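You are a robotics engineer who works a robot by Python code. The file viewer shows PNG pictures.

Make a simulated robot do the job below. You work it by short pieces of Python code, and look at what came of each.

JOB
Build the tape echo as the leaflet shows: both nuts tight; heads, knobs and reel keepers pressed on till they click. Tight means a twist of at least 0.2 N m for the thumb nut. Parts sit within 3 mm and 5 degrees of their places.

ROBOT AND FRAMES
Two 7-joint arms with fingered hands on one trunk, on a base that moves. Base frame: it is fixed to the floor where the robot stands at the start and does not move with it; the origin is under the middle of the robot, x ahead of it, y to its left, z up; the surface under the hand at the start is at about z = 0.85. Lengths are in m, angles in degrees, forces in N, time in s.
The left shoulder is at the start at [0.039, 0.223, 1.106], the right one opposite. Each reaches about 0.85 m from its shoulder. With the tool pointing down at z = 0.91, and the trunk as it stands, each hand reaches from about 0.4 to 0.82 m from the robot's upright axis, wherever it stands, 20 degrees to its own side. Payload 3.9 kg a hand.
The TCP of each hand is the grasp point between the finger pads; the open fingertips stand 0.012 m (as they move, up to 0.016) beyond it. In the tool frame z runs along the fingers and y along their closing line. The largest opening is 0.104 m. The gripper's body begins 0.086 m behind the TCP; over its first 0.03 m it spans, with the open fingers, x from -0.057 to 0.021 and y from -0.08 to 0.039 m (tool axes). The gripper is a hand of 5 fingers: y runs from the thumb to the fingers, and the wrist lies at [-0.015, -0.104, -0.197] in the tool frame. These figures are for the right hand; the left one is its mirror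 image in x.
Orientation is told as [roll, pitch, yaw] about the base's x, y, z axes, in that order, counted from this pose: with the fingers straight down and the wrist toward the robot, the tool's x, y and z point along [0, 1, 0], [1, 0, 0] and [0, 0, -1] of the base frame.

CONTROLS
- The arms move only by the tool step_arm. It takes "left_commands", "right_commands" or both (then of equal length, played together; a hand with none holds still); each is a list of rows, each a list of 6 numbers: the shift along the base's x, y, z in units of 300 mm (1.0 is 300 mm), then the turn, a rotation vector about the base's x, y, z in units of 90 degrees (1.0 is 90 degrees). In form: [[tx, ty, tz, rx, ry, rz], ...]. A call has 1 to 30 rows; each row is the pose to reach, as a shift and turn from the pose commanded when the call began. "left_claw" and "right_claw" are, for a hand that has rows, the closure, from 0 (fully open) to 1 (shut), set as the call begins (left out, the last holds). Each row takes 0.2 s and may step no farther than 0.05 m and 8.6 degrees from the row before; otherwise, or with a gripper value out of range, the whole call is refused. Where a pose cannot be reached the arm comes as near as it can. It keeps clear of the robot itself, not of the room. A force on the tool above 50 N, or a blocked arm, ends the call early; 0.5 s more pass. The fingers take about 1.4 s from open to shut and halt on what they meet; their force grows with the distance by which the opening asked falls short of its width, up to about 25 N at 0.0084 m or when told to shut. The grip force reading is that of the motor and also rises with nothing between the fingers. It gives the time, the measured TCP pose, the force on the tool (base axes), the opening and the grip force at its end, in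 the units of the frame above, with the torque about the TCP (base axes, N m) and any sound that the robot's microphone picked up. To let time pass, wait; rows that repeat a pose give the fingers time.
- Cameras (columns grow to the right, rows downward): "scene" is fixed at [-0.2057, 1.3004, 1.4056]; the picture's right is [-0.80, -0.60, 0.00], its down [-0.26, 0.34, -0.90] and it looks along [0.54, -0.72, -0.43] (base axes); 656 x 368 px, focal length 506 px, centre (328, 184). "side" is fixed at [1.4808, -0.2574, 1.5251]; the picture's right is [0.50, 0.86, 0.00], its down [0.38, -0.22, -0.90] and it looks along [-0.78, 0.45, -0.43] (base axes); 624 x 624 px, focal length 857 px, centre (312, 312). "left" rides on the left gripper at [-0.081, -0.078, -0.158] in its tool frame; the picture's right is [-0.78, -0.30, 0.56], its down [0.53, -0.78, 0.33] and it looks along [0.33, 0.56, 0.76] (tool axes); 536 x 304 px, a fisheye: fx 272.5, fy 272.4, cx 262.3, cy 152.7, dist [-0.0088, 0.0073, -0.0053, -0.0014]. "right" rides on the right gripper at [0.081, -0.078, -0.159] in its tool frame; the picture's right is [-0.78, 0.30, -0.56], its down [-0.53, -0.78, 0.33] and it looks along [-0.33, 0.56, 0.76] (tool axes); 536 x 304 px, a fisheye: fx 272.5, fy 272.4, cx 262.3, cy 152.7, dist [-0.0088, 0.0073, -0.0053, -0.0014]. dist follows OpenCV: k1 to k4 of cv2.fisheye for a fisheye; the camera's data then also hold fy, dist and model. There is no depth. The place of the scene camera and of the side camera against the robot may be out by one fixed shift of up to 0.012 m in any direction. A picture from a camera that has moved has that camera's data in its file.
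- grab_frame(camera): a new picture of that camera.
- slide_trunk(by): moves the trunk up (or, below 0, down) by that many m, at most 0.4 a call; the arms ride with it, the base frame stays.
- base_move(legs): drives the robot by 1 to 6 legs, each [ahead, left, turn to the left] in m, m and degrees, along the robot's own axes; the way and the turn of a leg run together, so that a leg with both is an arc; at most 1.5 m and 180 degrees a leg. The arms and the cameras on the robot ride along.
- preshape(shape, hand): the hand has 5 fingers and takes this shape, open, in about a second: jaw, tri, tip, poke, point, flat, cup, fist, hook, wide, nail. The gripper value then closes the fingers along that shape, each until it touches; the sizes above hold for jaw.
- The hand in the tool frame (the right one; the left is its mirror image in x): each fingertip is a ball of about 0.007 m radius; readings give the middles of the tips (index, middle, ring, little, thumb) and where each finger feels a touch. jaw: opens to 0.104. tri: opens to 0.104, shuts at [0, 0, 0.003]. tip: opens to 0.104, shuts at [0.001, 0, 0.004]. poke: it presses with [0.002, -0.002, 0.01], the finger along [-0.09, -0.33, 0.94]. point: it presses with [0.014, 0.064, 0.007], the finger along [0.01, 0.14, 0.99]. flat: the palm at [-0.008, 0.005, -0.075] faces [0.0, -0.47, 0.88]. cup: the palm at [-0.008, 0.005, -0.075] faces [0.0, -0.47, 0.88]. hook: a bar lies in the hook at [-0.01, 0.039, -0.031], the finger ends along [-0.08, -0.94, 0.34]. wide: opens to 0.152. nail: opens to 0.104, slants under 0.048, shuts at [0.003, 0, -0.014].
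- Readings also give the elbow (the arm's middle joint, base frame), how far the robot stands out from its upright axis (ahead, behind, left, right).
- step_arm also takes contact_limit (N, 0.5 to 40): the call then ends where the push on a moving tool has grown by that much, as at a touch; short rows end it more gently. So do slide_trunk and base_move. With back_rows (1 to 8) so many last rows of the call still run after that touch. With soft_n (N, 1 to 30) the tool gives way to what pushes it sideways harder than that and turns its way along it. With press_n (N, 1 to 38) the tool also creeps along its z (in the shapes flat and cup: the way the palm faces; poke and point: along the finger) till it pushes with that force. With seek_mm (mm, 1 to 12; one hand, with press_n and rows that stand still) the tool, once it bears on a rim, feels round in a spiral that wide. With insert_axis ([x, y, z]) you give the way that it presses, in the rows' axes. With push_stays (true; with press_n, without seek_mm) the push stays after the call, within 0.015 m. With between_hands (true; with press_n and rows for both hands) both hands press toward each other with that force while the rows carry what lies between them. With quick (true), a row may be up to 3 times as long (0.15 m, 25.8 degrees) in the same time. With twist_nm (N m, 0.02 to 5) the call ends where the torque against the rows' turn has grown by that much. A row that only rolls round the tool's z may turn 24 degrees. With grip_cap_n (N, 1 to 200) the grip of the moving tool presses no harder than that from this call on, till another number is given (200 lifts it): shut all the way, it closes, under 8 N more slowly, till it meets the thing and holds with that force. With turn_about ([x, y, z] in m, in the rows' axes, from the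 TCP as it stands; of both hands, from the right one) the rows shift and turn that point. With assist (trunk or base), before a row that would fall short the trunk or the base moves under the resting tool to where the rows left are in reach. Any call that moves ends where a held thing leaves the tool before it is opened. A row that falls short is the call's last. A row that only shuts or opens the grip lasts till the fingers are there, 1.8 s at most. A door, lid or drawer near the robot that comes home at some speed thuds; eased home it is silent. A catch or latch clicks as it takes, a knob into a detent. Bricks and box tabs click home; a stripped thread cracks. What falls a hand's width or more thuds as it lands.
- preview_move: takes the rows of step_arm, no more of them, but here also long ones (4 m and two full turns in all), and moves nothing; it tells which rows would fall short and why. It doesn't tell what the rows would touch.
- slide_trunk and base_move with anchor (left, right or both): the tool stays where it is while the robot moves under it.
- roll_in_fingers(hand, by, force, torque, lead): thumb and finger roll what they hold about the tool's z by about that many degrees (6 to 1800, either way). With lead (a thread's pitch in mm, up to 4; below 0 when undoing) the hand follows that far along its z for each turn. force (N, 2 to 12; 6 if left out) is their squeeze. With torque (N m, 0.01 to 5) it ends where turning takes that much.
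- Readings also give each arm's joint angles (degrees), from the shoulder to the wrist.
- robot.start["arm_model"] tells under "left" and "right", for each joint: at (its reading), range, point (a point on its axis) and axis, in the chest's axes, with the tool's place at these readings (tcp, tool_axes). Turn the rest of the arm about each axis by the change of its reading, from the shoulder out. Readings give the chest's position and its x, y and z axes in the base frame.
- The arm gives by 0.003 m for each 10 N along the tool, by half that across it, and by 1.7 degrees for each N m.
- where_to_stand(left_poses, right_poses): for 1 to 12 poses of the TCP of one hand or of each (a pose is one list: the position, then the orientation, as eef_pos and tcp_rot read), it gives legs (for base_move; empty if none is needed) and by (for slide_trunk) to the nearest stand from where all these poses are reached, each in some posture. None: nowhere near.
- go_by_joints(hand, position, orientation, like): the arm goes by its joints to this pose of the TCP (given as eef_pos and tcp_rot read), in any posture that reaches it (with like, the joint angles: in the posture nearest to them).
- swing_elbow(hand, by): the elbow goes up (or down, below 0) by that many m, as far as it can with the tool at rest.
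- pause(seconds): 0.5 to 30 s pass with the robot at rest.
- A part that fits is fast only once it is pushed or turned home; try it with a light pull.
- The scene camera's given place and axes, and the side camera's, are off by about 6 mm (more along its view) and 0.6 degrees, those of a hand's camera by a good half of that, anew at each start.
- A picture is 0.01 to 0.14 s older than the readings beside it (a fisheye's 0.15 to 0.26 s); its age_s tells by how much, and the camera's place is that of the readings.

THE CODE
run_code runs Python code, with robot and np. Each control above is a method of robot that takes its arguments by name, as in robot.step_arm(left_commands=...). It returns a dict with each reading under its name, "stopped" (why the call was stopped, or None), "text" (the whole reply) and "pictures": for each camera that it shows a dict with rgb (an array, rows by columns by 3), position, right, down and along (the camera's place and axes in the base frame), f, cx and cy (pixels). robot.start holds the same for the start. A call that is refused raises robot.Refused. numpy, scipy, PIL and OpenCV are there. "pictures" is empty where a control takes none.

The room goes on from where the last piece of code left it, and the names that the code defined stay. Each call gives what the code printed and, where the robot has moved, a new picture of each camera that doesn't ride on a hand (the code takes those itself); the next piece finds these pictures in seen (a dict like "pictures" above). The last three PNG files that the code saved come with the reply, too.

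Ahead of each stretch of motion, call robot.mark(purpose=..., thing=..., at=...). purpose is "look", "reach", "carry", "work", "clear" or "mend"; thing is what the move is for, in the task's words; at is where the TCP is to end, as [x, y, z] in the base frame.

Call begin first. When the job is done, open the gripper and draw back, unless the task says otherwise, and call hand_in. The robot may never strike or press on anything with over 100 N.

Request:
begin()

```text
The code runs in /workdir/runs/start0.
clock: 0.0
left_eef_pos: [0.3066, 0.391, 1.1576]
left_tcp_rot: [0.0, 0.1, -0.1]
left_ft_force: [0.1, -0.5, -0.9]
left_wrist_torque: [0.04, 0.02, 0.0]
left_grip_width: 0.1035
left_gripper_force: 0.0
left_shape: jaw
left_fingertips: [[-0.0062, 0.0587, 0.0027], [0.0115, 0.0588, 0.0046], [0.0282, 0.0595, -0.0002], [0.0442, 0.0574, -0.0197], [0.0001, -0.0594, 0.0028]]
left_joint angles: [49.7, 108.6, 1.0, 120.2, 110.0, -87.7, 28.9]
left_elbow: [-0.0211, 0.5328, 1.1965]
right_eef_pos: [0.4282, 0.0806, 1.1331]
right_tcp_rot: [-0.1, 0.2, 0.0]
right_ft_force: [0.1, 0.7, -0.3]
right_wrist_torque: [-0.02, -0.02, 0.0]
right_grip_width: 0.1037
right_gripper_force: 0.0
right_shape: jaw
right_fingertips: [[0.0059, 0.0575, 0.0033], [-0.0108, 0.0594, 0.0041], [-0.028, 0.0592, -0.0002], [-0.0428, 0.057, -0.0193], [0.0002, -0.0591, 0.0016]]
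right_joint angles: [128.4, 5.9, -83.6, 93.2, -94.0, 96.1, -93.2]
right_elbow: [0.3129, -0.2374, 1.2845]
trunk travel left (down, up): [-0.225, 0.166]
robot x, y, heading: [-0.0028, -0.0004, -0.0]
stands out: [0.505, 0.405, 0.612, 0.289]
chest position: [-0.0011, 0.0025, 1.1105]
chest axes: [[0.995, -0.0002, -0.1003], [0.0, 1.0, -0.0022], [0.1003, 0.0022, 0.995]]
at 0 s; pictures: scene, side
```

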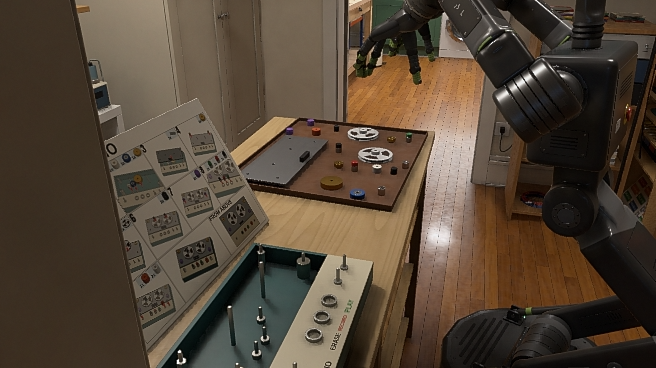

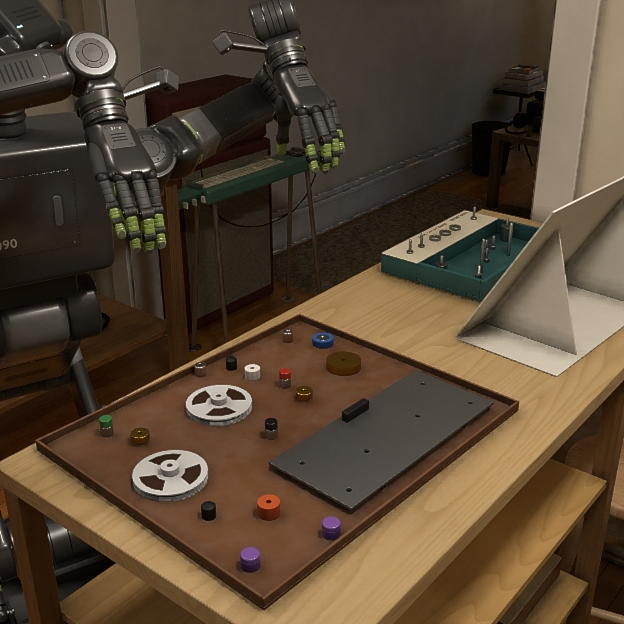

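```python
from PIL import Image
import cv2, json
print(robot.start.keys())
print({k:v for k,v in robot.start.items() if k not in ('pictures','text')})
P=robot.start['pictures']
for k,v in P.items():
    print(k,{a:b for a,b in v.items() if a!='rgb'})
def save(p,name,box=None,s=1):
    im=Image.fromarray(p['rgb'] if isinstance(p,dict) else p)
    if box: im=im.crop(box)
    if s!=1: im=im.resize((int(im.width*s),int(im.height*s)),Image.LANCZOS)
    im.save(name)
save(P['scene'],'a.png',(100,80,300,368),5)
L=robot.grab_frame(camera='left'); R=robot.grab_frame(camera='right')
print(L.keys())
save(L['pictures']['left'],'l.png',s=2); save(R['pictures']['right'],'r.png',s=2)
```

```text
dict_keys(['stopped', 'text', 'clock', 'left_eef_pos', 'left_tcp_rot', 'left_ft_force', 'left_wrist_torque', 'left_grip_width', 'left_gripper_force', 'left_shape', 'left_fingertips', 'left_joint angles', 'left_elbow', 'right_eef_pos', 'right_tcp_rot', 'right_ft_force', 'right_wrist_torque', 'right_grip_width', 'right_gripper_force', 'right_shape', 'right_fingertips', 'right_joint angles', 'right_elbow', 'trunk travel left (down, up)', 'robot x, y, heading', 'stands out', 'chest position', 'chest axes', 'pictures', 'arm_model'])
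{'stopped': None, 'clock': 0.0, 'left_eef_pos': [0.3066, 0.391, 1.1576], 'left_tcp_rot': [0.0, 0.1, -0.1], 'left_ft_force': [0.1, -0.5, -0.9], 'left_wrist_torque': [0.04, 0.02, 0.0], 'left_grip_width': 0.1035, 'left_gripper_force': 0.0, 'left_shape': 'jaw', 'left_fingertips': [[-0.0062, 0.0587, 0.0027], [0.0115, 0.0588, 0.0046], [0.0282, 0.0595, -0.0002], [0.0442, 0.0574, -0.0197], [0.0001, -0.0594, 0.0028]], 'left_joint angles': [49.7, 108.6, 1.0, 120.2, 110.0, -87.7, 28.9], 'left_elbow': [-0.0211, 0.5328, 1.1965], 'right_eef_pos': [0.4282, 0.0806, 1.1331], 'right_tcp_rot': [-0.1, 0.2, 0.0], 'right_ft_force': [0.1, 0.7, -0.3], 'right_wrist_torque': [-0.02, -0.02, 0.0], 'right_grip_width': 0.1037, 'right_gripper_force': 0.0, 'right_shape': 'jaw', 'right_fingertips': [[0.0059, 0.0575, 0.0033], [-0.0108, 0.0594, 0.0041], [-0.028, 0.0592, -0.0002], [-0.0428, 0.057, -0.0193], [0.0002, -0.0591, 0.0016]], 'right_joint angles': [128.4, 5.9, -83.6, 93.2, -94.0, 96.1, -93.2], 'right_elbow': [0.3129, -0.2374, 1.2845], 'trunk travel left (down, up)': [-0.225, 0.166], 'robot x, y, heading': [-0.0028, -0.0004, -0.0], 'stands out': [0.505, 0.405, 0.612, 0.289], 'chest position': [-0.0011, 0.0025, 1.1105], 'chest axes': [[0.995, -0.0002, -0.1003], [0.0, 1.0, -0.0022], [0.1003, 0.0022, 0.995]], 'arm_model': {'left': {'at': [49.73, 108.56, 0.96, 120.25, 109.96, -87.68, 28.87], 'range': [[-66.0, 170.0], [-23.0, 147.0], [-147.0, 147.0], [2.0, 144.0], [-164.0, 164.0], [-115.0, 115.0], [-172.0, 172.0]], 'point': [[0.0397, 0.1511, 0.0009], [0.0397, 0.2206, 0.0011], [0.0158, 0.3137, 0.0215], [-0.0273, 0.5309, 0.0846], [0.0398, 0.5004, 0.1505], [0.1776, 0.401, 0.2663], [0.2149, 0.4012, 0.226]], 'axis': [[0.0002, -1.0, -0.0022], [0.6462, -0.0015, 0.7631], [0.2431, -0.9475, -0.2078], [0.7341, 0.3197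, -0.599], [-0.6702, 0.4833, -0.5633], [-0.3534, -0.8752, -0.3304], [-0.6793, -0.0028, 0.7339]], 'slides': [False, False, False, False, False, False, False], 'tcp': [0.3014, 0.3867, 0.0806], 'tool_axes': [[-0.0011, 1.0, 0.0028], [0.9949, 0.0008, 0.1008], [0.1008, 0.0029, -0.9949]]}, 'right': {'at': [128.41, 5.88, -83.58, 93.15, -93.95, 96.12, -93.16], 'range': [[-66.0, 170.0], [-23.0, 147.0], [-147.0, 147.0], [2.0, 144.0], [-164.0, 164.0], [-115.0, 115.0], [-172.0, 172.0]], 'point': [[0.0398, -0.156, 0.0003], [0.0398, -0.2255, 0.0001], [0.1164, -0.2357, 0.0608], [0.2953, -0.2397, 0.2056], [0.3077, -0.1446, 0.2296], [0.301, 0.0594, 0.254], [0.3383, 0.0596, 0.2136]], 'axis': [[0.0002, -1.0, -0.0022], [0.6215, 0.0019, -0.7834], [0.7793, -0.1036, 0.618], [-0.6265, -0.113, 0.7712], [-0.0328, 0.9924, 0.1188], [-0.7337, 0.0568, -0.6771], [0.6783, 0.003, -0.7348]], 'slides': [False, False, False, False, False, False, False], 'tcp': [0.4245, 0.0752, 0.0682], 'tool_axes': [[-0.0007, 1.0, 0.0034], [0.995, 0.0004, 0.0995], [0.0995, 0.0034, -0.995]]}}}
scene {'position': array([-0.2057,  1.3004,  1.4056]), 'right': array([-0.7993, -0.6009,  0.    ]), 'down': array([-0.2583,  0.3435, -0.9029]), 'along': array([ 0.5426, -0.7217, -0.4298]), 'f': 505.5, 'cx': 328.0, 'cy': 184.0, 'age_s': 0.071}
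right {'position': array([0.3504, 0.1623, 1.2916]), 'right': array([ 0.2968, -0.7748,  0.5583]), 'down': array([-0.7767, -0.5359, -0.3307]), 'along': array([ 0.5554, -0.3354, -0.7609]), 'f': 272.5, 'cx': 262.3, 'cy': 152.7, 'fy': 272.4, 'dist': array([-0.0088,  0.0073, -0.0053, -0.0014]), 'model': 'fisheye', 'age_s': 0.213}
left {'position': array([0.2284, 0.31  , 1.3144]), 'right': array([-0.2952, -0.777 , -0.5559]), 'down': array([-0.777 ,  0.5338, -0.3334]), 'along': array([ 0.5559,  0.3336, -0.7614]), 'f': 272.5, 'cx': 262.3, 'cy': 152.7, 'fy': 272.4, 'dist': array([-0.0088,  0.0073, -0.0053, -0.0014]), 'model': 'fisheye', 'age_s': 0.225}
side {'position': array([ 1.4808, -0.2574,  1.5251]), 'right': array([0.5047, 0.8633, 0.    ]), 'down': array([ 0.3754, -0.2195, -0.9005]), 'along': array([-0.7774,  0.4545, -0.4349]), 'f': 857.2, 'cx': 312.0, 'cy': 312.0, 'age_s': 0.042}
dict_keys(['stopped', 'text', 'taken', 'pictures'])
at 0 s; pictures: a.png, l.png, r.png
```

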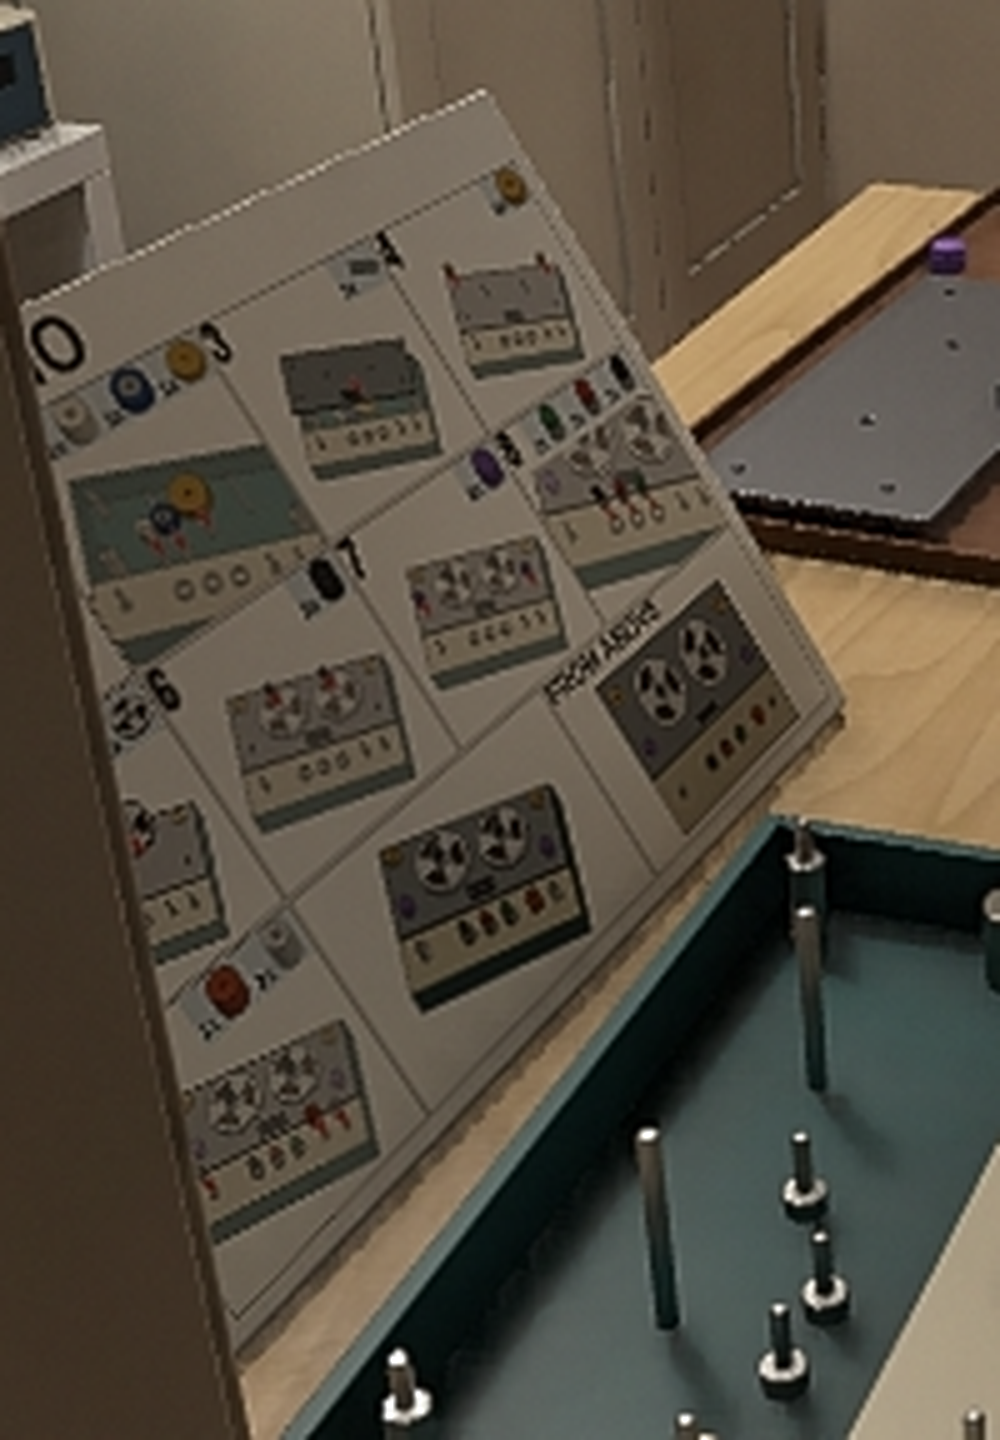

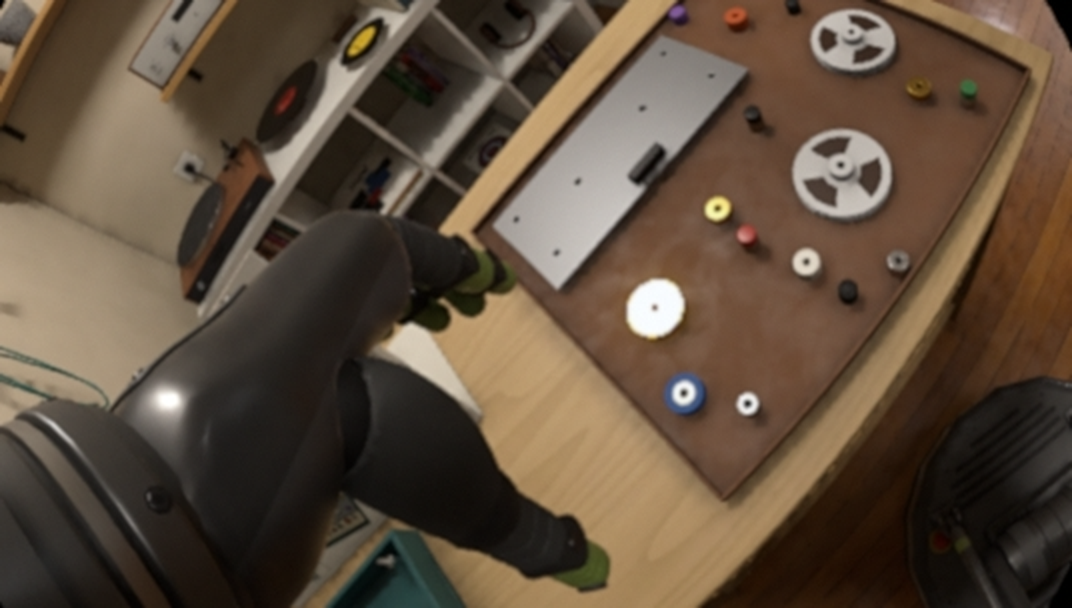

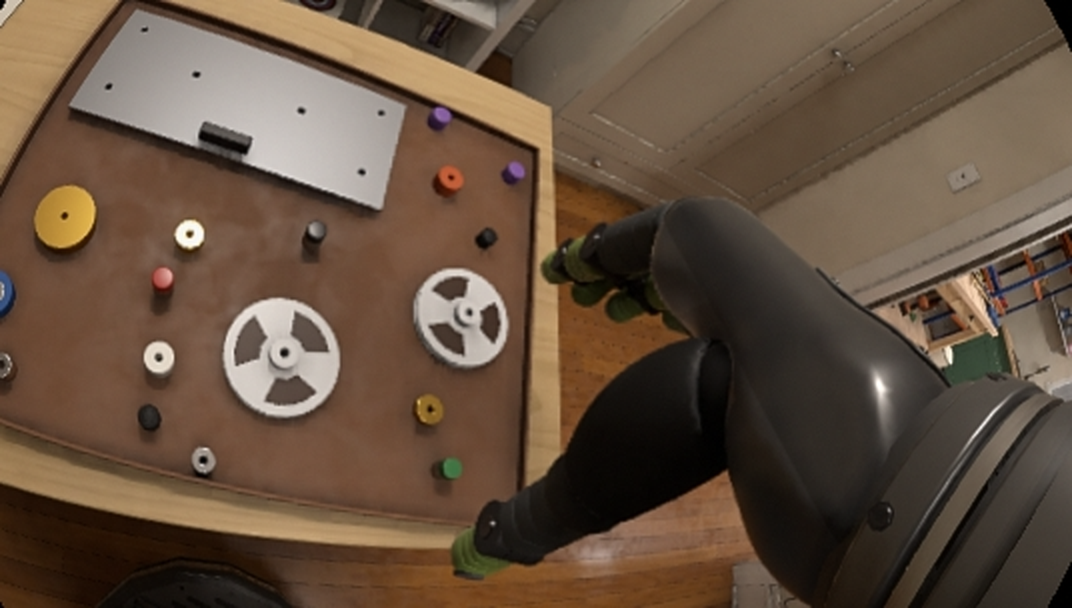

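```python
from scipy.spatial.transform import Rotation as Rot
from scipy.optimize import least_squares
def camR(p): return np.array([p['right'],p['down'],p['along']],float)
def proj(p,X):
    X=np.asarray(X,float); c=(X-np.asarray(p['position']))@camR(p).T
    if p.get('model')=='fisheye':
        r=np.hypot(c[...,0],c[...,1]); th=np.arctan2(r,c[...,2]); k=p['dist']
        td=th*(1+k[0]*th**2+k[1]*th**4+k[2]*th**6+k[3]*th**8)
        s=td/np.maximum(r,1e-12)
        return np.stack([p['f']*c[...,0]*s+p['cx'],p['fy']*c[...,1]*s+p['cy']],-1)
    return np.stack([p['f']*c[...,0]/c[...,2]+p['cx'],p['f']*c[...,1]/c[...,2]+p['cy']],-1)
def ray(p,uv):
    u,v=uv
    if p.get('model')=='fisheye':
        x=(u-p['cx'])/p['f']; y=(v-p['cy'])/p['fy']; td=np.hypot(x,y); k=p['dist']; th=td
        for _ in range(20): th=td/(1+k[0]*th**2+k[1]*th**4+k[2]*th**6+k[3]*th**8)
        s=np.sin(th)/max(td,1e-12); d=np.array([x*s,y*s,np.cos(th)])
    else:
        d=np.array([(u-p['cx'])/p['f'],(v-p['cy'])/p['f'],1.]); d/=np.linalg.norm(d)
    return d@camR(p)
def onz(p,uv,z):
    d=ray(p,uv); o=np.asarray(p['position'],float); return o+d*(z-o[2])/d[2]
def tri(obs):
    A=np.zeros((3,3)); b=np.zeros(3)
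    for p,uv in obs:
        d=ray(p,uv); M=np.eye(3)-np.outer(d,d); A+=M; b+=M@np.asarray(p['position'])
    X=np.linalg.solve(A,b)
    return X,[np.round(proj(p,X)-np.array(uv),1) for p,uv in obs]
def ortho(p,x0,x1,y0,y1,z,res=0.001,grid=0.05):
    # picture: up = +x, left = +y
    xs=np.arange(x1,x0,-res); ys=np.arange(y1,y0,-res)
    X=np.stack([np.repeat(xs[:,None],len(ys),1),np.repeat(ys[None],len(xs),0),np.full((len(xs),len(ys)),z)],-1)
    uv=proj(p,X).astype(np.float32)
    im=cv2.remap(p['rgb'],uv[...,0],uv[...,1],cv2.INTER_CUBIC)
    if grid:
        for x in np.arange(np.ceil(x0/grid)*grid,x1,grid):
            r=int(round((x1-x)/res)); cv2.line(im,(0,r),(12,r),(0,255,255),1); cv2.putText(im,'%.3f'%x,(14,r+4),0,0.4,(0,255,255),1)
        for y in np.arange(np.ceil(y0/grid)*grid,y1,grid):
            c=int(round((y1-y)/res)); cv2.line(im,(c,0),(c,12),(0,255,255),1); cv2.putText(im,'%.3f'%y,(c-16,24),0,0.4,(0,255,255),1)
    return im
def multi(cam,n=6):
    ps=[robot.grab_frame(camera=cam)['pictures'][cam] for _ in range(n)]
    p=dict(ps[-1]); p['rgb']=np.mean([q['rgb'].astype(float) for q in ps],0).round().astype(np.uint8); return p
S0=multi('scene'); D0=multi('side'); L0=multi('left',3); R0=multi('right',3)
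Image.fromarray(ortho(D0,0.2,1.0,-0.3,1.1,0.85,0.001,0.1)).save('a.png')
Image.fromarray(ortho(S0,0.2,1.0,-0.3,1.1,0.85,0.001,0.1)).save('b.png')
Image.fromarray(ortho(R0,0.2,1.0,-0.3,1.1,0.85,0.001,0.1)).save('c.png')
```

```text
at 0 s; pictures: a.png, b.png, c.png
```

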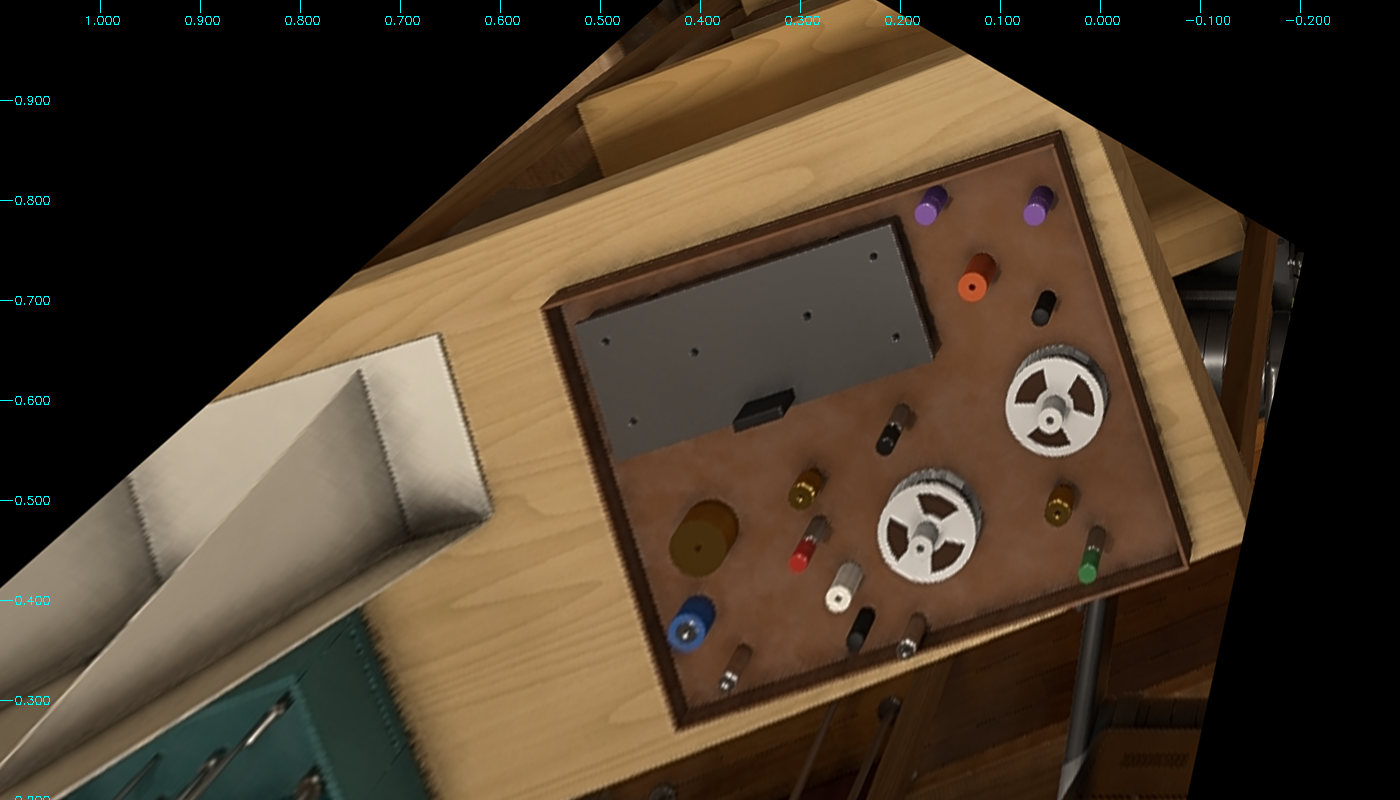

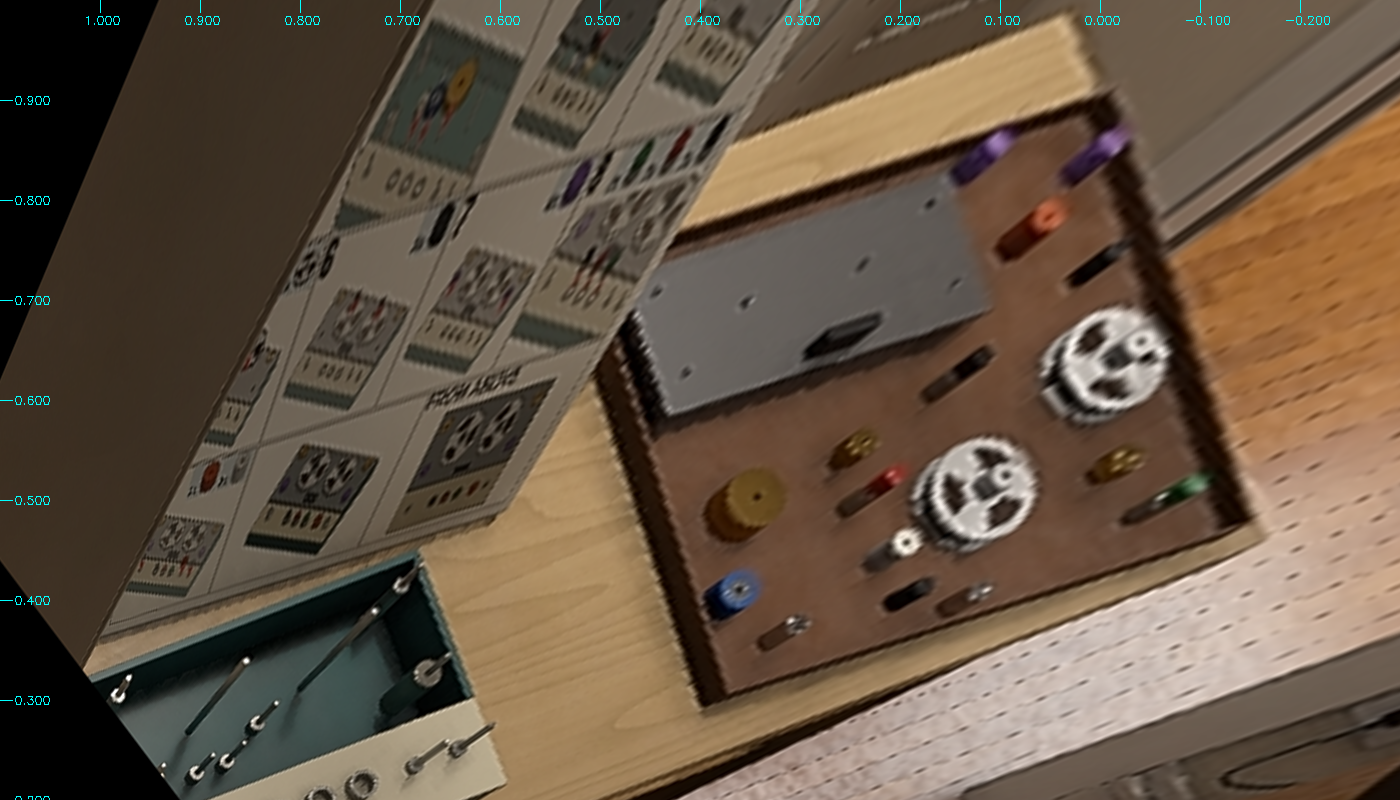

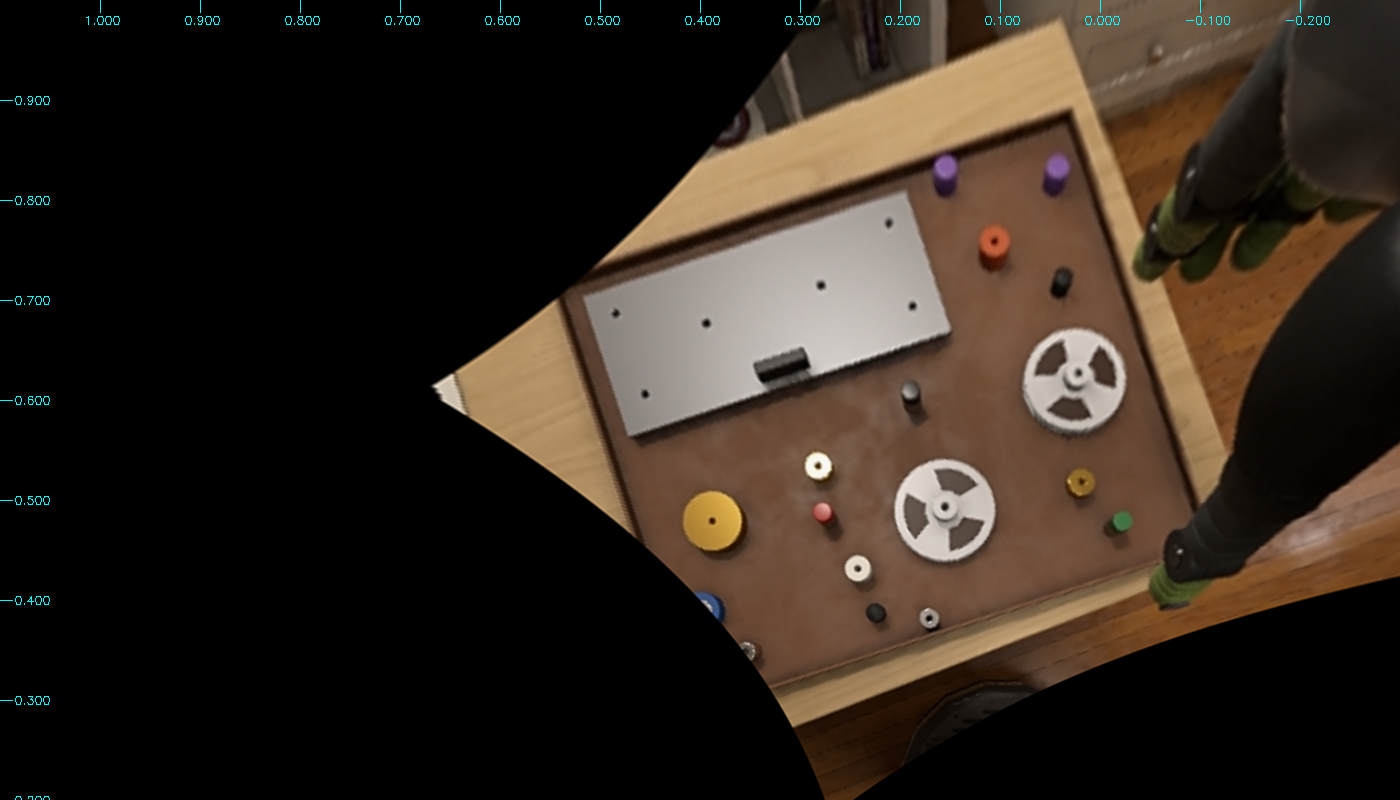

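```python
save(S0,'a.png',(140,225,400,368),5)
save(D0,'b.png',(370,190,560,310),7)
# rectify leaflet by homography, guess
src=np.float32([[100+485/5,80+90/5],[100+845/5,80+715/5],[100+240/5,80+1360/5],[100+20/5,80+305/5]])
dst=np.float32([[1400,20],[1400,1000],[200,1000],[520,20]])
H=cv2.getPerspectiveTransform(src,dst)
im=cv2.warpPerspective(S0['rgb'],H,(1440,1040),flags=cv2.INTER_CUBIC)
Image.fromarray(np.clip(im*1.8,0,255).astype(np.uint8)).save('c.png')
```

```text
at 0 s; pictures: a.png, b.png, c.png
```

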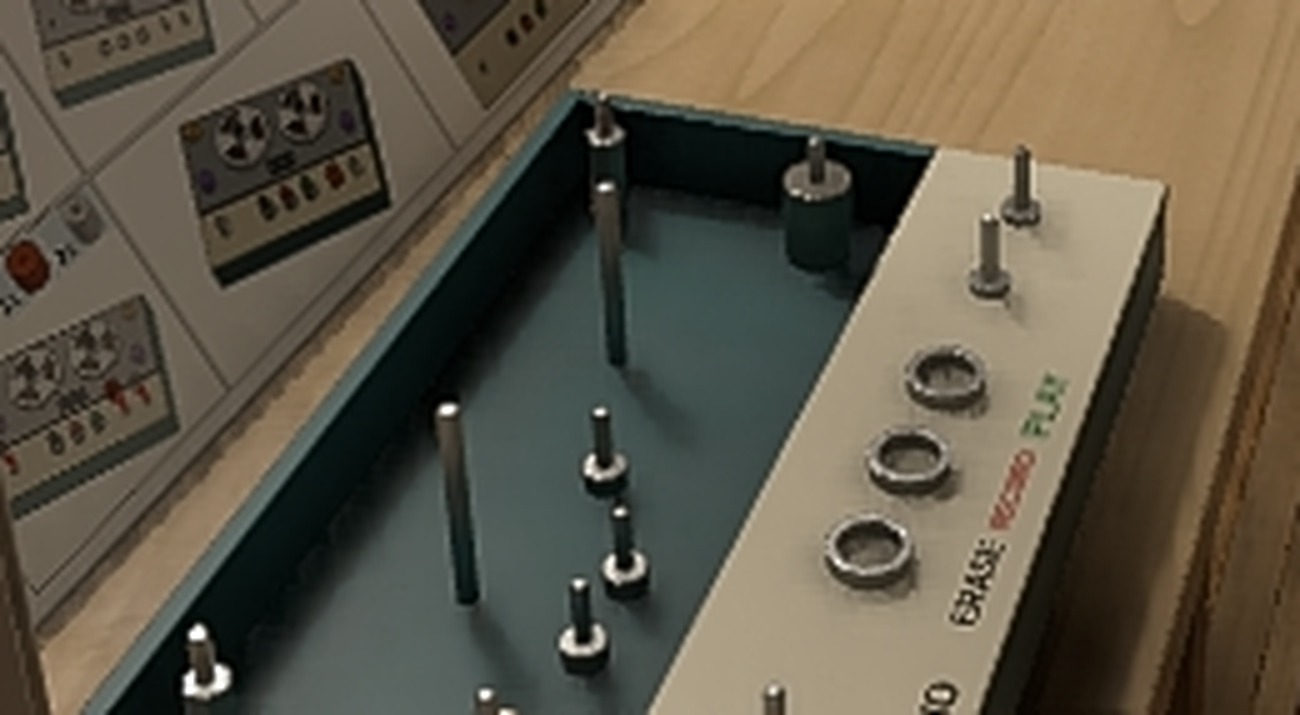

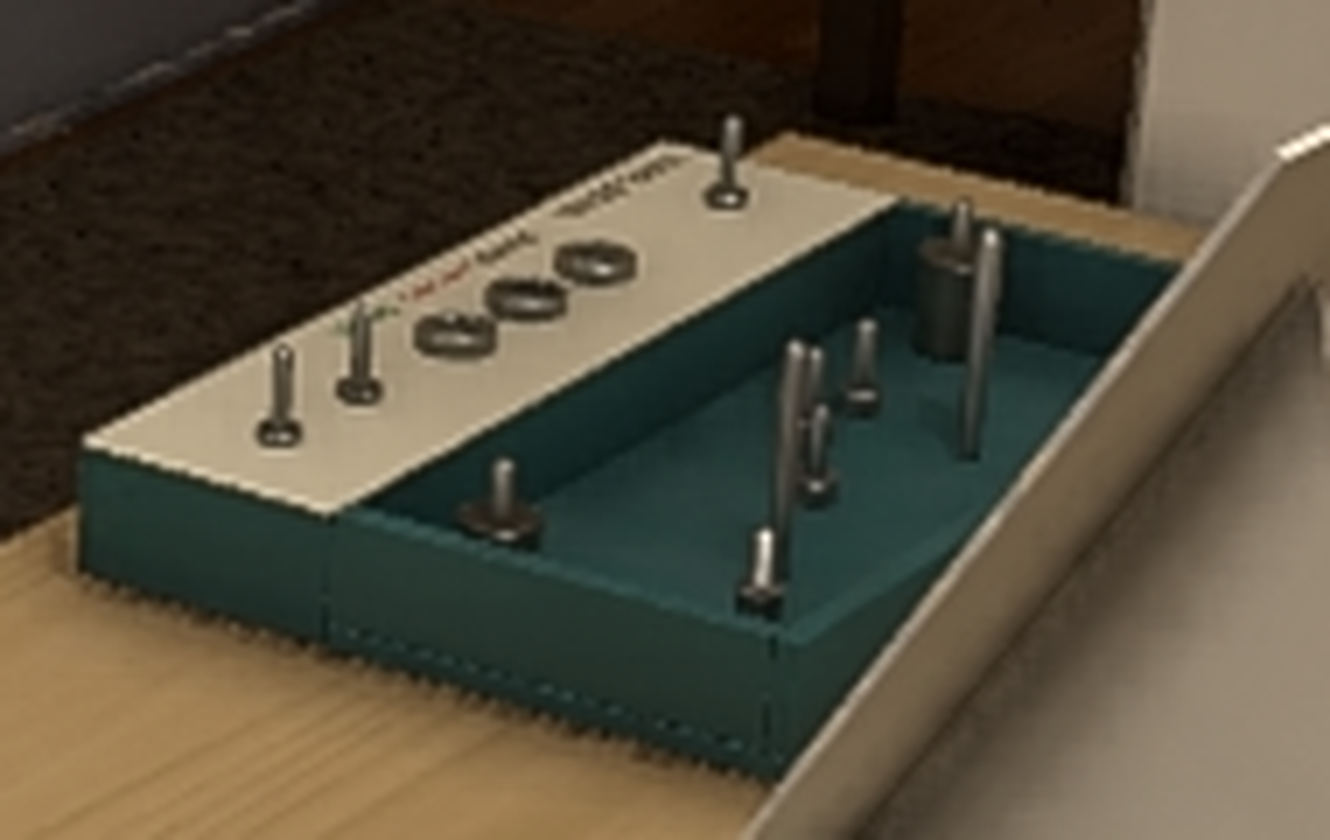

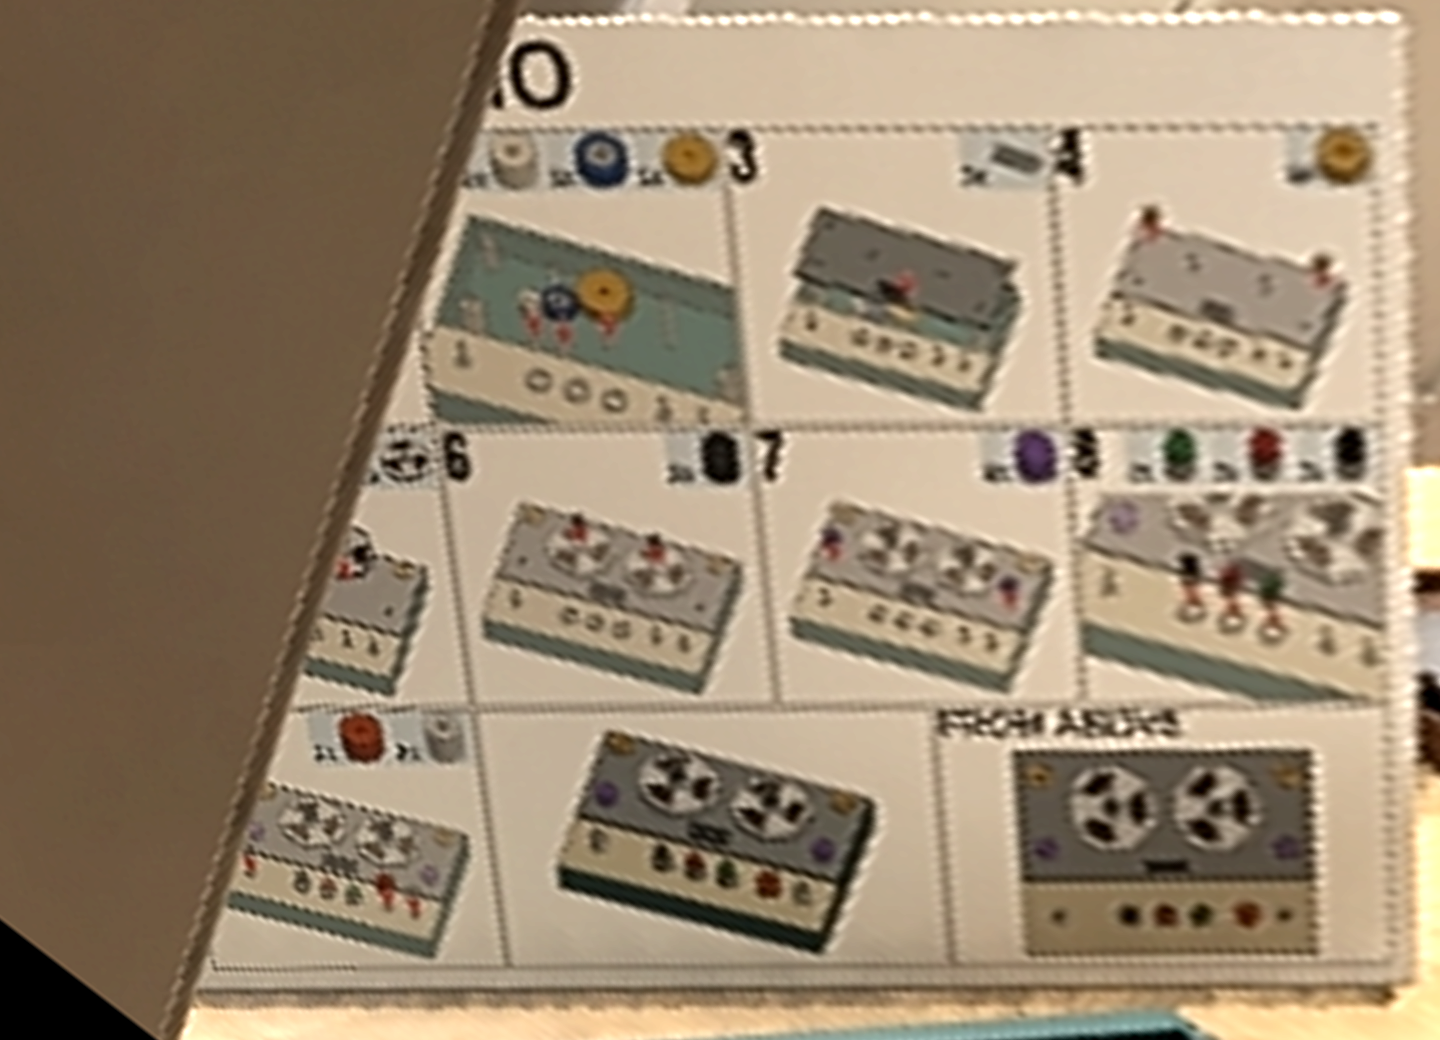

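```python
def o2uv(p,c,r): return proj(p,[1.0-r/1000,1.1-c/1000,0.85])
pts={
'h1':[(605,341),(656,291),(615,313),(516,218)],
'h2':[(632,421),(685,372),(645,394),(556,252)],
'h3':[(694,351),(745,302),(706,323),(577,181)],
'h4':[(807,315),(862,264),(821,285),(642,107)],
'h5':[(873,256),(930,204),(888,223),(663,53)],
'h6':[(895,337),(955,284),(912,306),(711,75)],
'fly':[(697,548),(757,496),(712,521),(655,307)],
'white':[(838,598),(906,543),(858,568),(806,261)],
'blue':[(688,633),(738,589),None,(684,393)],
'knobA':[(728,682),(797,624),(748,651),(748,404)],
'knobB':[(906,650),(980,593),(929,618),(899,261)],
'orange':[(972,287),(1048,216),(994,241),(736,15)],
'reelA':[(920,548),(1008,475),(945,507),(841,165)],
'reelB':[(1049,421),(1143,342),(1078,373),(852,32)],
'nutA':[(801,495),(862,442),(818,465),(718,208)],
'nutB':[(1057,512),(1125,457),(1081,482),(919,86)],
'red':[(799,561),(890,478),(823,512),(748,233)],
'green':[(1088,573),(1195,485),(1122,521),(969,88)],
'black':[(885,445),(980,355),(910,389),(753,112)],
'keepA':[(855,643),(922,585),(876,612),(849,289)],
'keepB':[(1041,316),(1115,250),(1063,275),(793,4)],
'purpA':[(925,215),(1000,142),(945,166),(678,11)],
'purpB':[(1034,214),(1115,138),(1057,166),None],
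}
OBS={}
for k,v in pts.items():
    ob=[(p,o2uv(p,*c)) for p,c in zip((D0,S0,R0),v[:3]) if c]
    if v[3]: ob.append((L0,np.array(v[3])/2-0.25))
    OBS[k]=ob
    X,e=tri(ob); print(k,np.round(X,4),[tuple(a) for a in np.array(e).tolist()])
def sc(c,r): return np.array([140+c/5-0.4,225+r/5-0.4])
def sd(c,r): return np.array([370+c/7-0.43,190+r/7-0.43])
cp={'cFR':[(1165,185),(82,440)],'cMR':[(935,150),(330,515)],'cBR':[(572,90),(785,643)],'kR':[(1022,150),(284,350)],'kO':[(989,217),(362,310)],
'sG':[(945,370),(456,328)],'sR':[(909,453),(527,292)],'sK':[(869,542),(596,255)],'kL':[(774,690),(734,120)],
'gR':[(816,142),(504,463)],'tR':[(603,97),(764,533)],'spR':[(606,187),(796,345)],'spL':[(448,408),(990,234)],'aF':[(600,411),(821,410)],'aB':[(620,510),(817,350)],'aW':[(580,583),(868,323)],'gL':[(486,693),(963,205)]}
for k,v in cp.items():
    ob=[(S0,sc(*v[0])),(D0,sd(*v[1]))]; OBS[k]=ob
    X,e=tri(ob); print(k,np.round(X,4),[tuple(a) for a in np.array(e).tolist()])
```

```text
h1 [0.6757 0.4762 0.8657] [(-1.8, -0.5), (-0.2, 1.7), (-0.6, -0.7), (-0.4, -1.7)]
h2 [0.5975 0.4485 0.8657] [(-2.4, -0.3), (-0.2, 1.8), (-1.1, -1.1), (-0.4, -2.0)]
h3 [0.6659 0.3893 0.8653] [(-1.8, -0.3), (-0.1, 1.6), (-1.1, -0.9), (-0.3, -1.9)]
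h4 [0.7017 0.2776 0.8661] [(-2.4, -0.3), (-0.2, 1.4), (-1.1, -0.7), (-0.5, -1.8)]
h5 [0.7597 0.2126 0.8665] [(-2.8, -0.4), (-0.3, 1.3), (-1.2, -0.3), (-0.7, -1.8)]
h6 [0.6804 0.1903 0.8669] [(-3.2, -0.5), (-0.1, 1.5), (-1.5, -0.8), (-0.9, -2.0)]
fly [0.4744 0.3827 0.8674] [(-3.1, -0.6), (0.1, 2.0), (-1.2, -1.3), (-1.3, -2.3)]
white [0.4282 0.2426 0.8697] [(-4.0, -0.8), (-0.2, 1.6), (-2.2, -1.4), (-1.3, -2.4)]
blue [0.387  0.3964 0.8658] [(-1.8, -1.5), (0.4, 1.9), (-1.9, -2.1)]
knobA [0.3485 0.3488 0.8704] [(-3.5, -0.5), (0.2, 2.0), (-2.6, -1.8), (-1.1, -3.2)]
knobB [0.3792 0.175  0.8715] [(-4.5, -1.1), (-0.4, 1.5), (-3.0, -0.8), (-1.6, -2.6)]
orange [0.7363 0.1118 0.8727] [(-3.3, -0.3), (0.1, 1.2), (-1.4, -0.3), (-1.3, -1.8)]
reelA [0.4845 0.1596 0.8756] [(-4.3, -1.3), (-0.2, 1.8), (-2.3, -1.3), (-1.3, -2.5)]
reelB [0.6086 0.0349 0.8769] [(-4.7, -1.6), (-0.2, 1.6), (-2.2, -0.6), (-1.4, -2.3)]
nutA [0.5272 0.2806 0.8676] [(-3.3, -0.3), (0.0, 1.6), (-1.7, -0.9), (-1.5, -2.4)]
nutB [0.5101 0.0304 0.8693] [(-4.4, -1.4), (0.4, 1.3), (-2.6, -1.1), (-1.7, -2.4)]
red [0.4792 0.2731 0.8782] [(-3.7, -0.2), (0.2, 1.4), (-1.7, -1.2), (-1.8, -2.0)]
green [ 0.4682 -0.0039  0.8815] [(-4.2, -2.1), (-0.2, 1.5), (-2.8, -0.4), (-1.3, -2.7)]
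black [0.5925 0.191  0.8793] [(-3.2, -0.2), (0.4, 1.5), (-1.7, -0.4), (-2.0, -2.4)]
keepA [0.386 0.226 0.87 ] [(-3.6, -0.5), (0.7, 1.5), (-2.7, -1.6), (-1.9, -3.1)]
keepB [0.7043 0.0467 0.8704] [(-3.4, -1.0), (0.2, 1.7), (-2.1, 0.1), (-1.7, -3.0)]
purpA [0.8067 0.1578 0.8727] [(-2.7, -0.1), (0.1, 1.2), (-1.3, -0.1), (-1.2, -1.9)]
purpB [0.8094 0.0513 0.8754] [(-3.2, -0.7), (-0.3, 0.7), (-0.1, -1.2)]
cFR [0.1842 0.6557 0.8947] [(-1.9, 0.9), (-1.7, -0.8)]
cMR [0.264  0.6843 0.8936] [(-1.4, 0.5), (-1.3, -0.4)]
cBR [0.3976 0.7335 0.8943] [(-0.8, 0.1), (-0.8, -0.1)]
kR [0.214  0.7024 0.9224] [(-2.1, 0.8), (-1.8, -0.7)]
kO [0.1998 0.7406 0.9223] [(-1.9, 0.7), (-1.6, -0.5)]
sG [0.1803 0.7908 0.9007] [(-2.1, 0.7), (-1.6, -0.5)]
sR [0.1659 0.8282 0.9002] [(-2.3, 0.7), (-1.6, -0.4)]
sK [0.1516 0.8657 0.9004] [(-2.4, 0.7), (-1.7, -0.4)]
kL [0.1226 0.9412 0.9215] [(-2.9, 0.7), (-1.7, -0.3)]
gR [0.2873 0.7243 0.9089] [(-1.8, 0.5), (-1.6, -0.4)]
tR [0.3663 0.7495 0.9109] [(-1.5, 0.2), (-1.4, -0.2)]
spR [0.3035 0.8118 0.9313] [(-1.6, 0.3), (-1.4, -0.2)]
spL [0.2622 0.9203 0.9308] [(-1.7, 0.2), (-1.2, -0.0)]
aF [0.264  0.8595 0.889 ] [(-1.8, 0.3), (-1.4, -0.1)]
aB [0.2271 0.8894 0.8895] [(-2.0, 0.3), (-1.5, -0.1)]
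aW [0.2159 0.9184 0.8888] [(-2.4, 0.4), (-1.6, -0.1)]
gL [0.1912 0.9762 0.9079] [(-2.1, 0.3), (-1.3, -0.0)]
at 0 s; pictures: none, as the robot has not moved
```

```python
def adj(p,d):
    q=dict(p); Rm=Rot.from_rotvec(d[3:]).as_matrix()
    q['position']=np.asarray(p['position'])+d[:3]
    for k in ('right','down','along'): q[k]=Rm@np.asarray(p[k])
    return q
cams=[D0,S0,R0,L0]; keys=list(OBS)
X0=np.array([tri(OBS[k])[0] for k in keys])
def ci(p): return [i for i,c in enumerate(cams) if c is p][0]
def res(x):
    d=x[:24].reshape(4,6); sh=x[24:27]; X=x[27:].reshape(-1,3); r=[]
    cs=[adj(c,d[i]) for i,c in enumerate(cams)]
    for j,k in enumerate(keys):
        for p,uv in OBS[k]: r+=list((proj(cs[ci(p)],X[j])-uv)/0.5)
    for i in (0,1): r+=list((d[i,:3]-sh)/0.005)+list(d[i,3:]/0.007)
    for i in (2,3): r+=list(d[i,:3]/0.0025)+list(d[i,3:]/0.004)
    r+=list(sh/0.006)
    # level plate
    z=[X[keys.index('h%d'%i),2] for i in range(1,7)]; r+=list((np.array(z)-np.mean(z))/0.0003)
    return np.array(r)
s=least_squares(res,np.r_[np.zeros(27),X0.ravel()],loss='soft_l1')
d=s.x[:24].reshape(4,6); print(np.round(d[:,:3]*1000,1),np.round(np.degrees(d[:,3:]),2),np.sqrt(np.mean(s.fun**2)))
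W=dict(zip(keys,s.x[27:].reshape(-1,3)))
A=np.radians(20); U=np.array([np.cos(A),np.sin(A),0]); V=np.array([-np.sin(A),np.cos(A),0])
for k in keys: print(k,np.round(W[k],4),'uv',round(W[k]@U,4),round(W[k]@V,4))
Dc,Sc,Rc,Lc=[adj(c,d[i]) for i,c in enumerate(cams)]
save(D0,'a.png',(170,310,400,450),6)
save(D0,'b.png',(80,400,360,600),5)
save(S0,'c.png',(235,110,440,215),7)
```

```text
[[ 0.7 -3.9  6.8]
 [-3.  -6.3  0.5]
 [-1.7  0.7 -0.1]
 [ 2.  -0.1 -0.3]] [[-0.04 -0.07  0.29]
 [ 0.25  0.06  0.03]
 [ 0.21  0.27 -0.18]
 [-0.34 -0.08 -0.07]] 0.42915963528801937
h1 [0.6711 0.4732 0.8669] uv 0.7925 0.2152
h2 [0.5933 0.4456 0.867 ] uv 0.7099 0.2158
h3 [0.6612 0.3865 0.8668] uv 0.7535 0.137
h4 [0.6971 0.2755 0.8668] uv 0.7492 0.0204
h5 [0.7553 0.2108 0.8669] uv 0.7819 -0.0602
h6 [0.6762 0.1885 0.8669] uv 0.6999 -0.0542
fly [0.4708 0.3799 0.8688] uv 0.5723 0.196
white [0.425  0.2403 0.8703] uv 0.4816 0.0805
blue [0.3844 0.3916 0.8662] uv 0.4951 0.2365
knobA [0.3455 0.3461 0.8716] uv 0.443 0.207
knobB [0.3765 0.1727 0.8714] uv 0.4129 0.0335
orange [0.7321 0.11   0.8726] uv 0.7256 -0.147
reelA [0.4813 0.1574 0.8752] uv 0.5061 -0.0167
reelB [0.6058 0.0326 0.8758] uv 0.5804 -0.1766
nutA [0.5234 0.2784 0.8686] uv 0.587 0.0826
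nutB [0.507  0.0276 0.8683] uv 0.4859 -0.1475
red [0.4756 0.2709 0.8795] uv 0.5395 0.0919
green [ 0.4657 -0.0072  0.8799] uv 0.4351 -0.1661
black [0.5882 0.189  0.8799] uv 0.6174 -0.0236
keepA [0.3825 0.2234 0.8705] uv 0.4358 0.0791
keepB [0.7009 0.044  0.8699] uv 0.6737 -0.1983
purpA [0.8021 0.1561 0.8727] uv 0.8071 -0.1276
purpB [0.803  0.0502 0.8723] uv 0.7718 -0.2274
cFR [0.1776 0.6512 0.8949] uv 0.3896 0.5512
cMR [0.2566 0.6808 0.894 ] uv 0.4739 0.5519
cBR [0.3889 0.7313 0.895 ] uv 0.6156 0.5542
kR [0.2068 0.6983 0.923 ] uv 0.4332 0.5855
kO [0.1926 0.7365 0.923 ] uv 0.4329 0.6263
sG [0.1732 0.7866 0.9016] uv 0.4317 0.6799
sR [0.1587 0.8239 0.9013] uv 0.4309 0.72
sK [0.1444 0.8613 0.9016] uv 0.4302 0.76
kL [0.1152 0.9365 0.9232] uv 0.4285 0.8406
gR [0.2795 0.7211 0.9096] uv 0.5092 0.582
tR [0.3578 0.7471 0.9117] uv 0.5918 0.5797
spR [0.2951 0.809  0.9325] uv 0.554 0.6593
spL [0.2538 0.9171 0.9325] uv 0.5522 0.775
aF [0.256  0.8561 0.8904] uv 0.5333 0.7169
aB [0.2192 0.8857 0.891 ] uv 0.509 0.7573
aW [0.208  0.9145 0.8904] uv 0.5082 0.7882
gL [0.1834 0.9722 0.9098] uv 0.5048 0.8509
at 0 s; pictures: a.png, b.png, c.png
```

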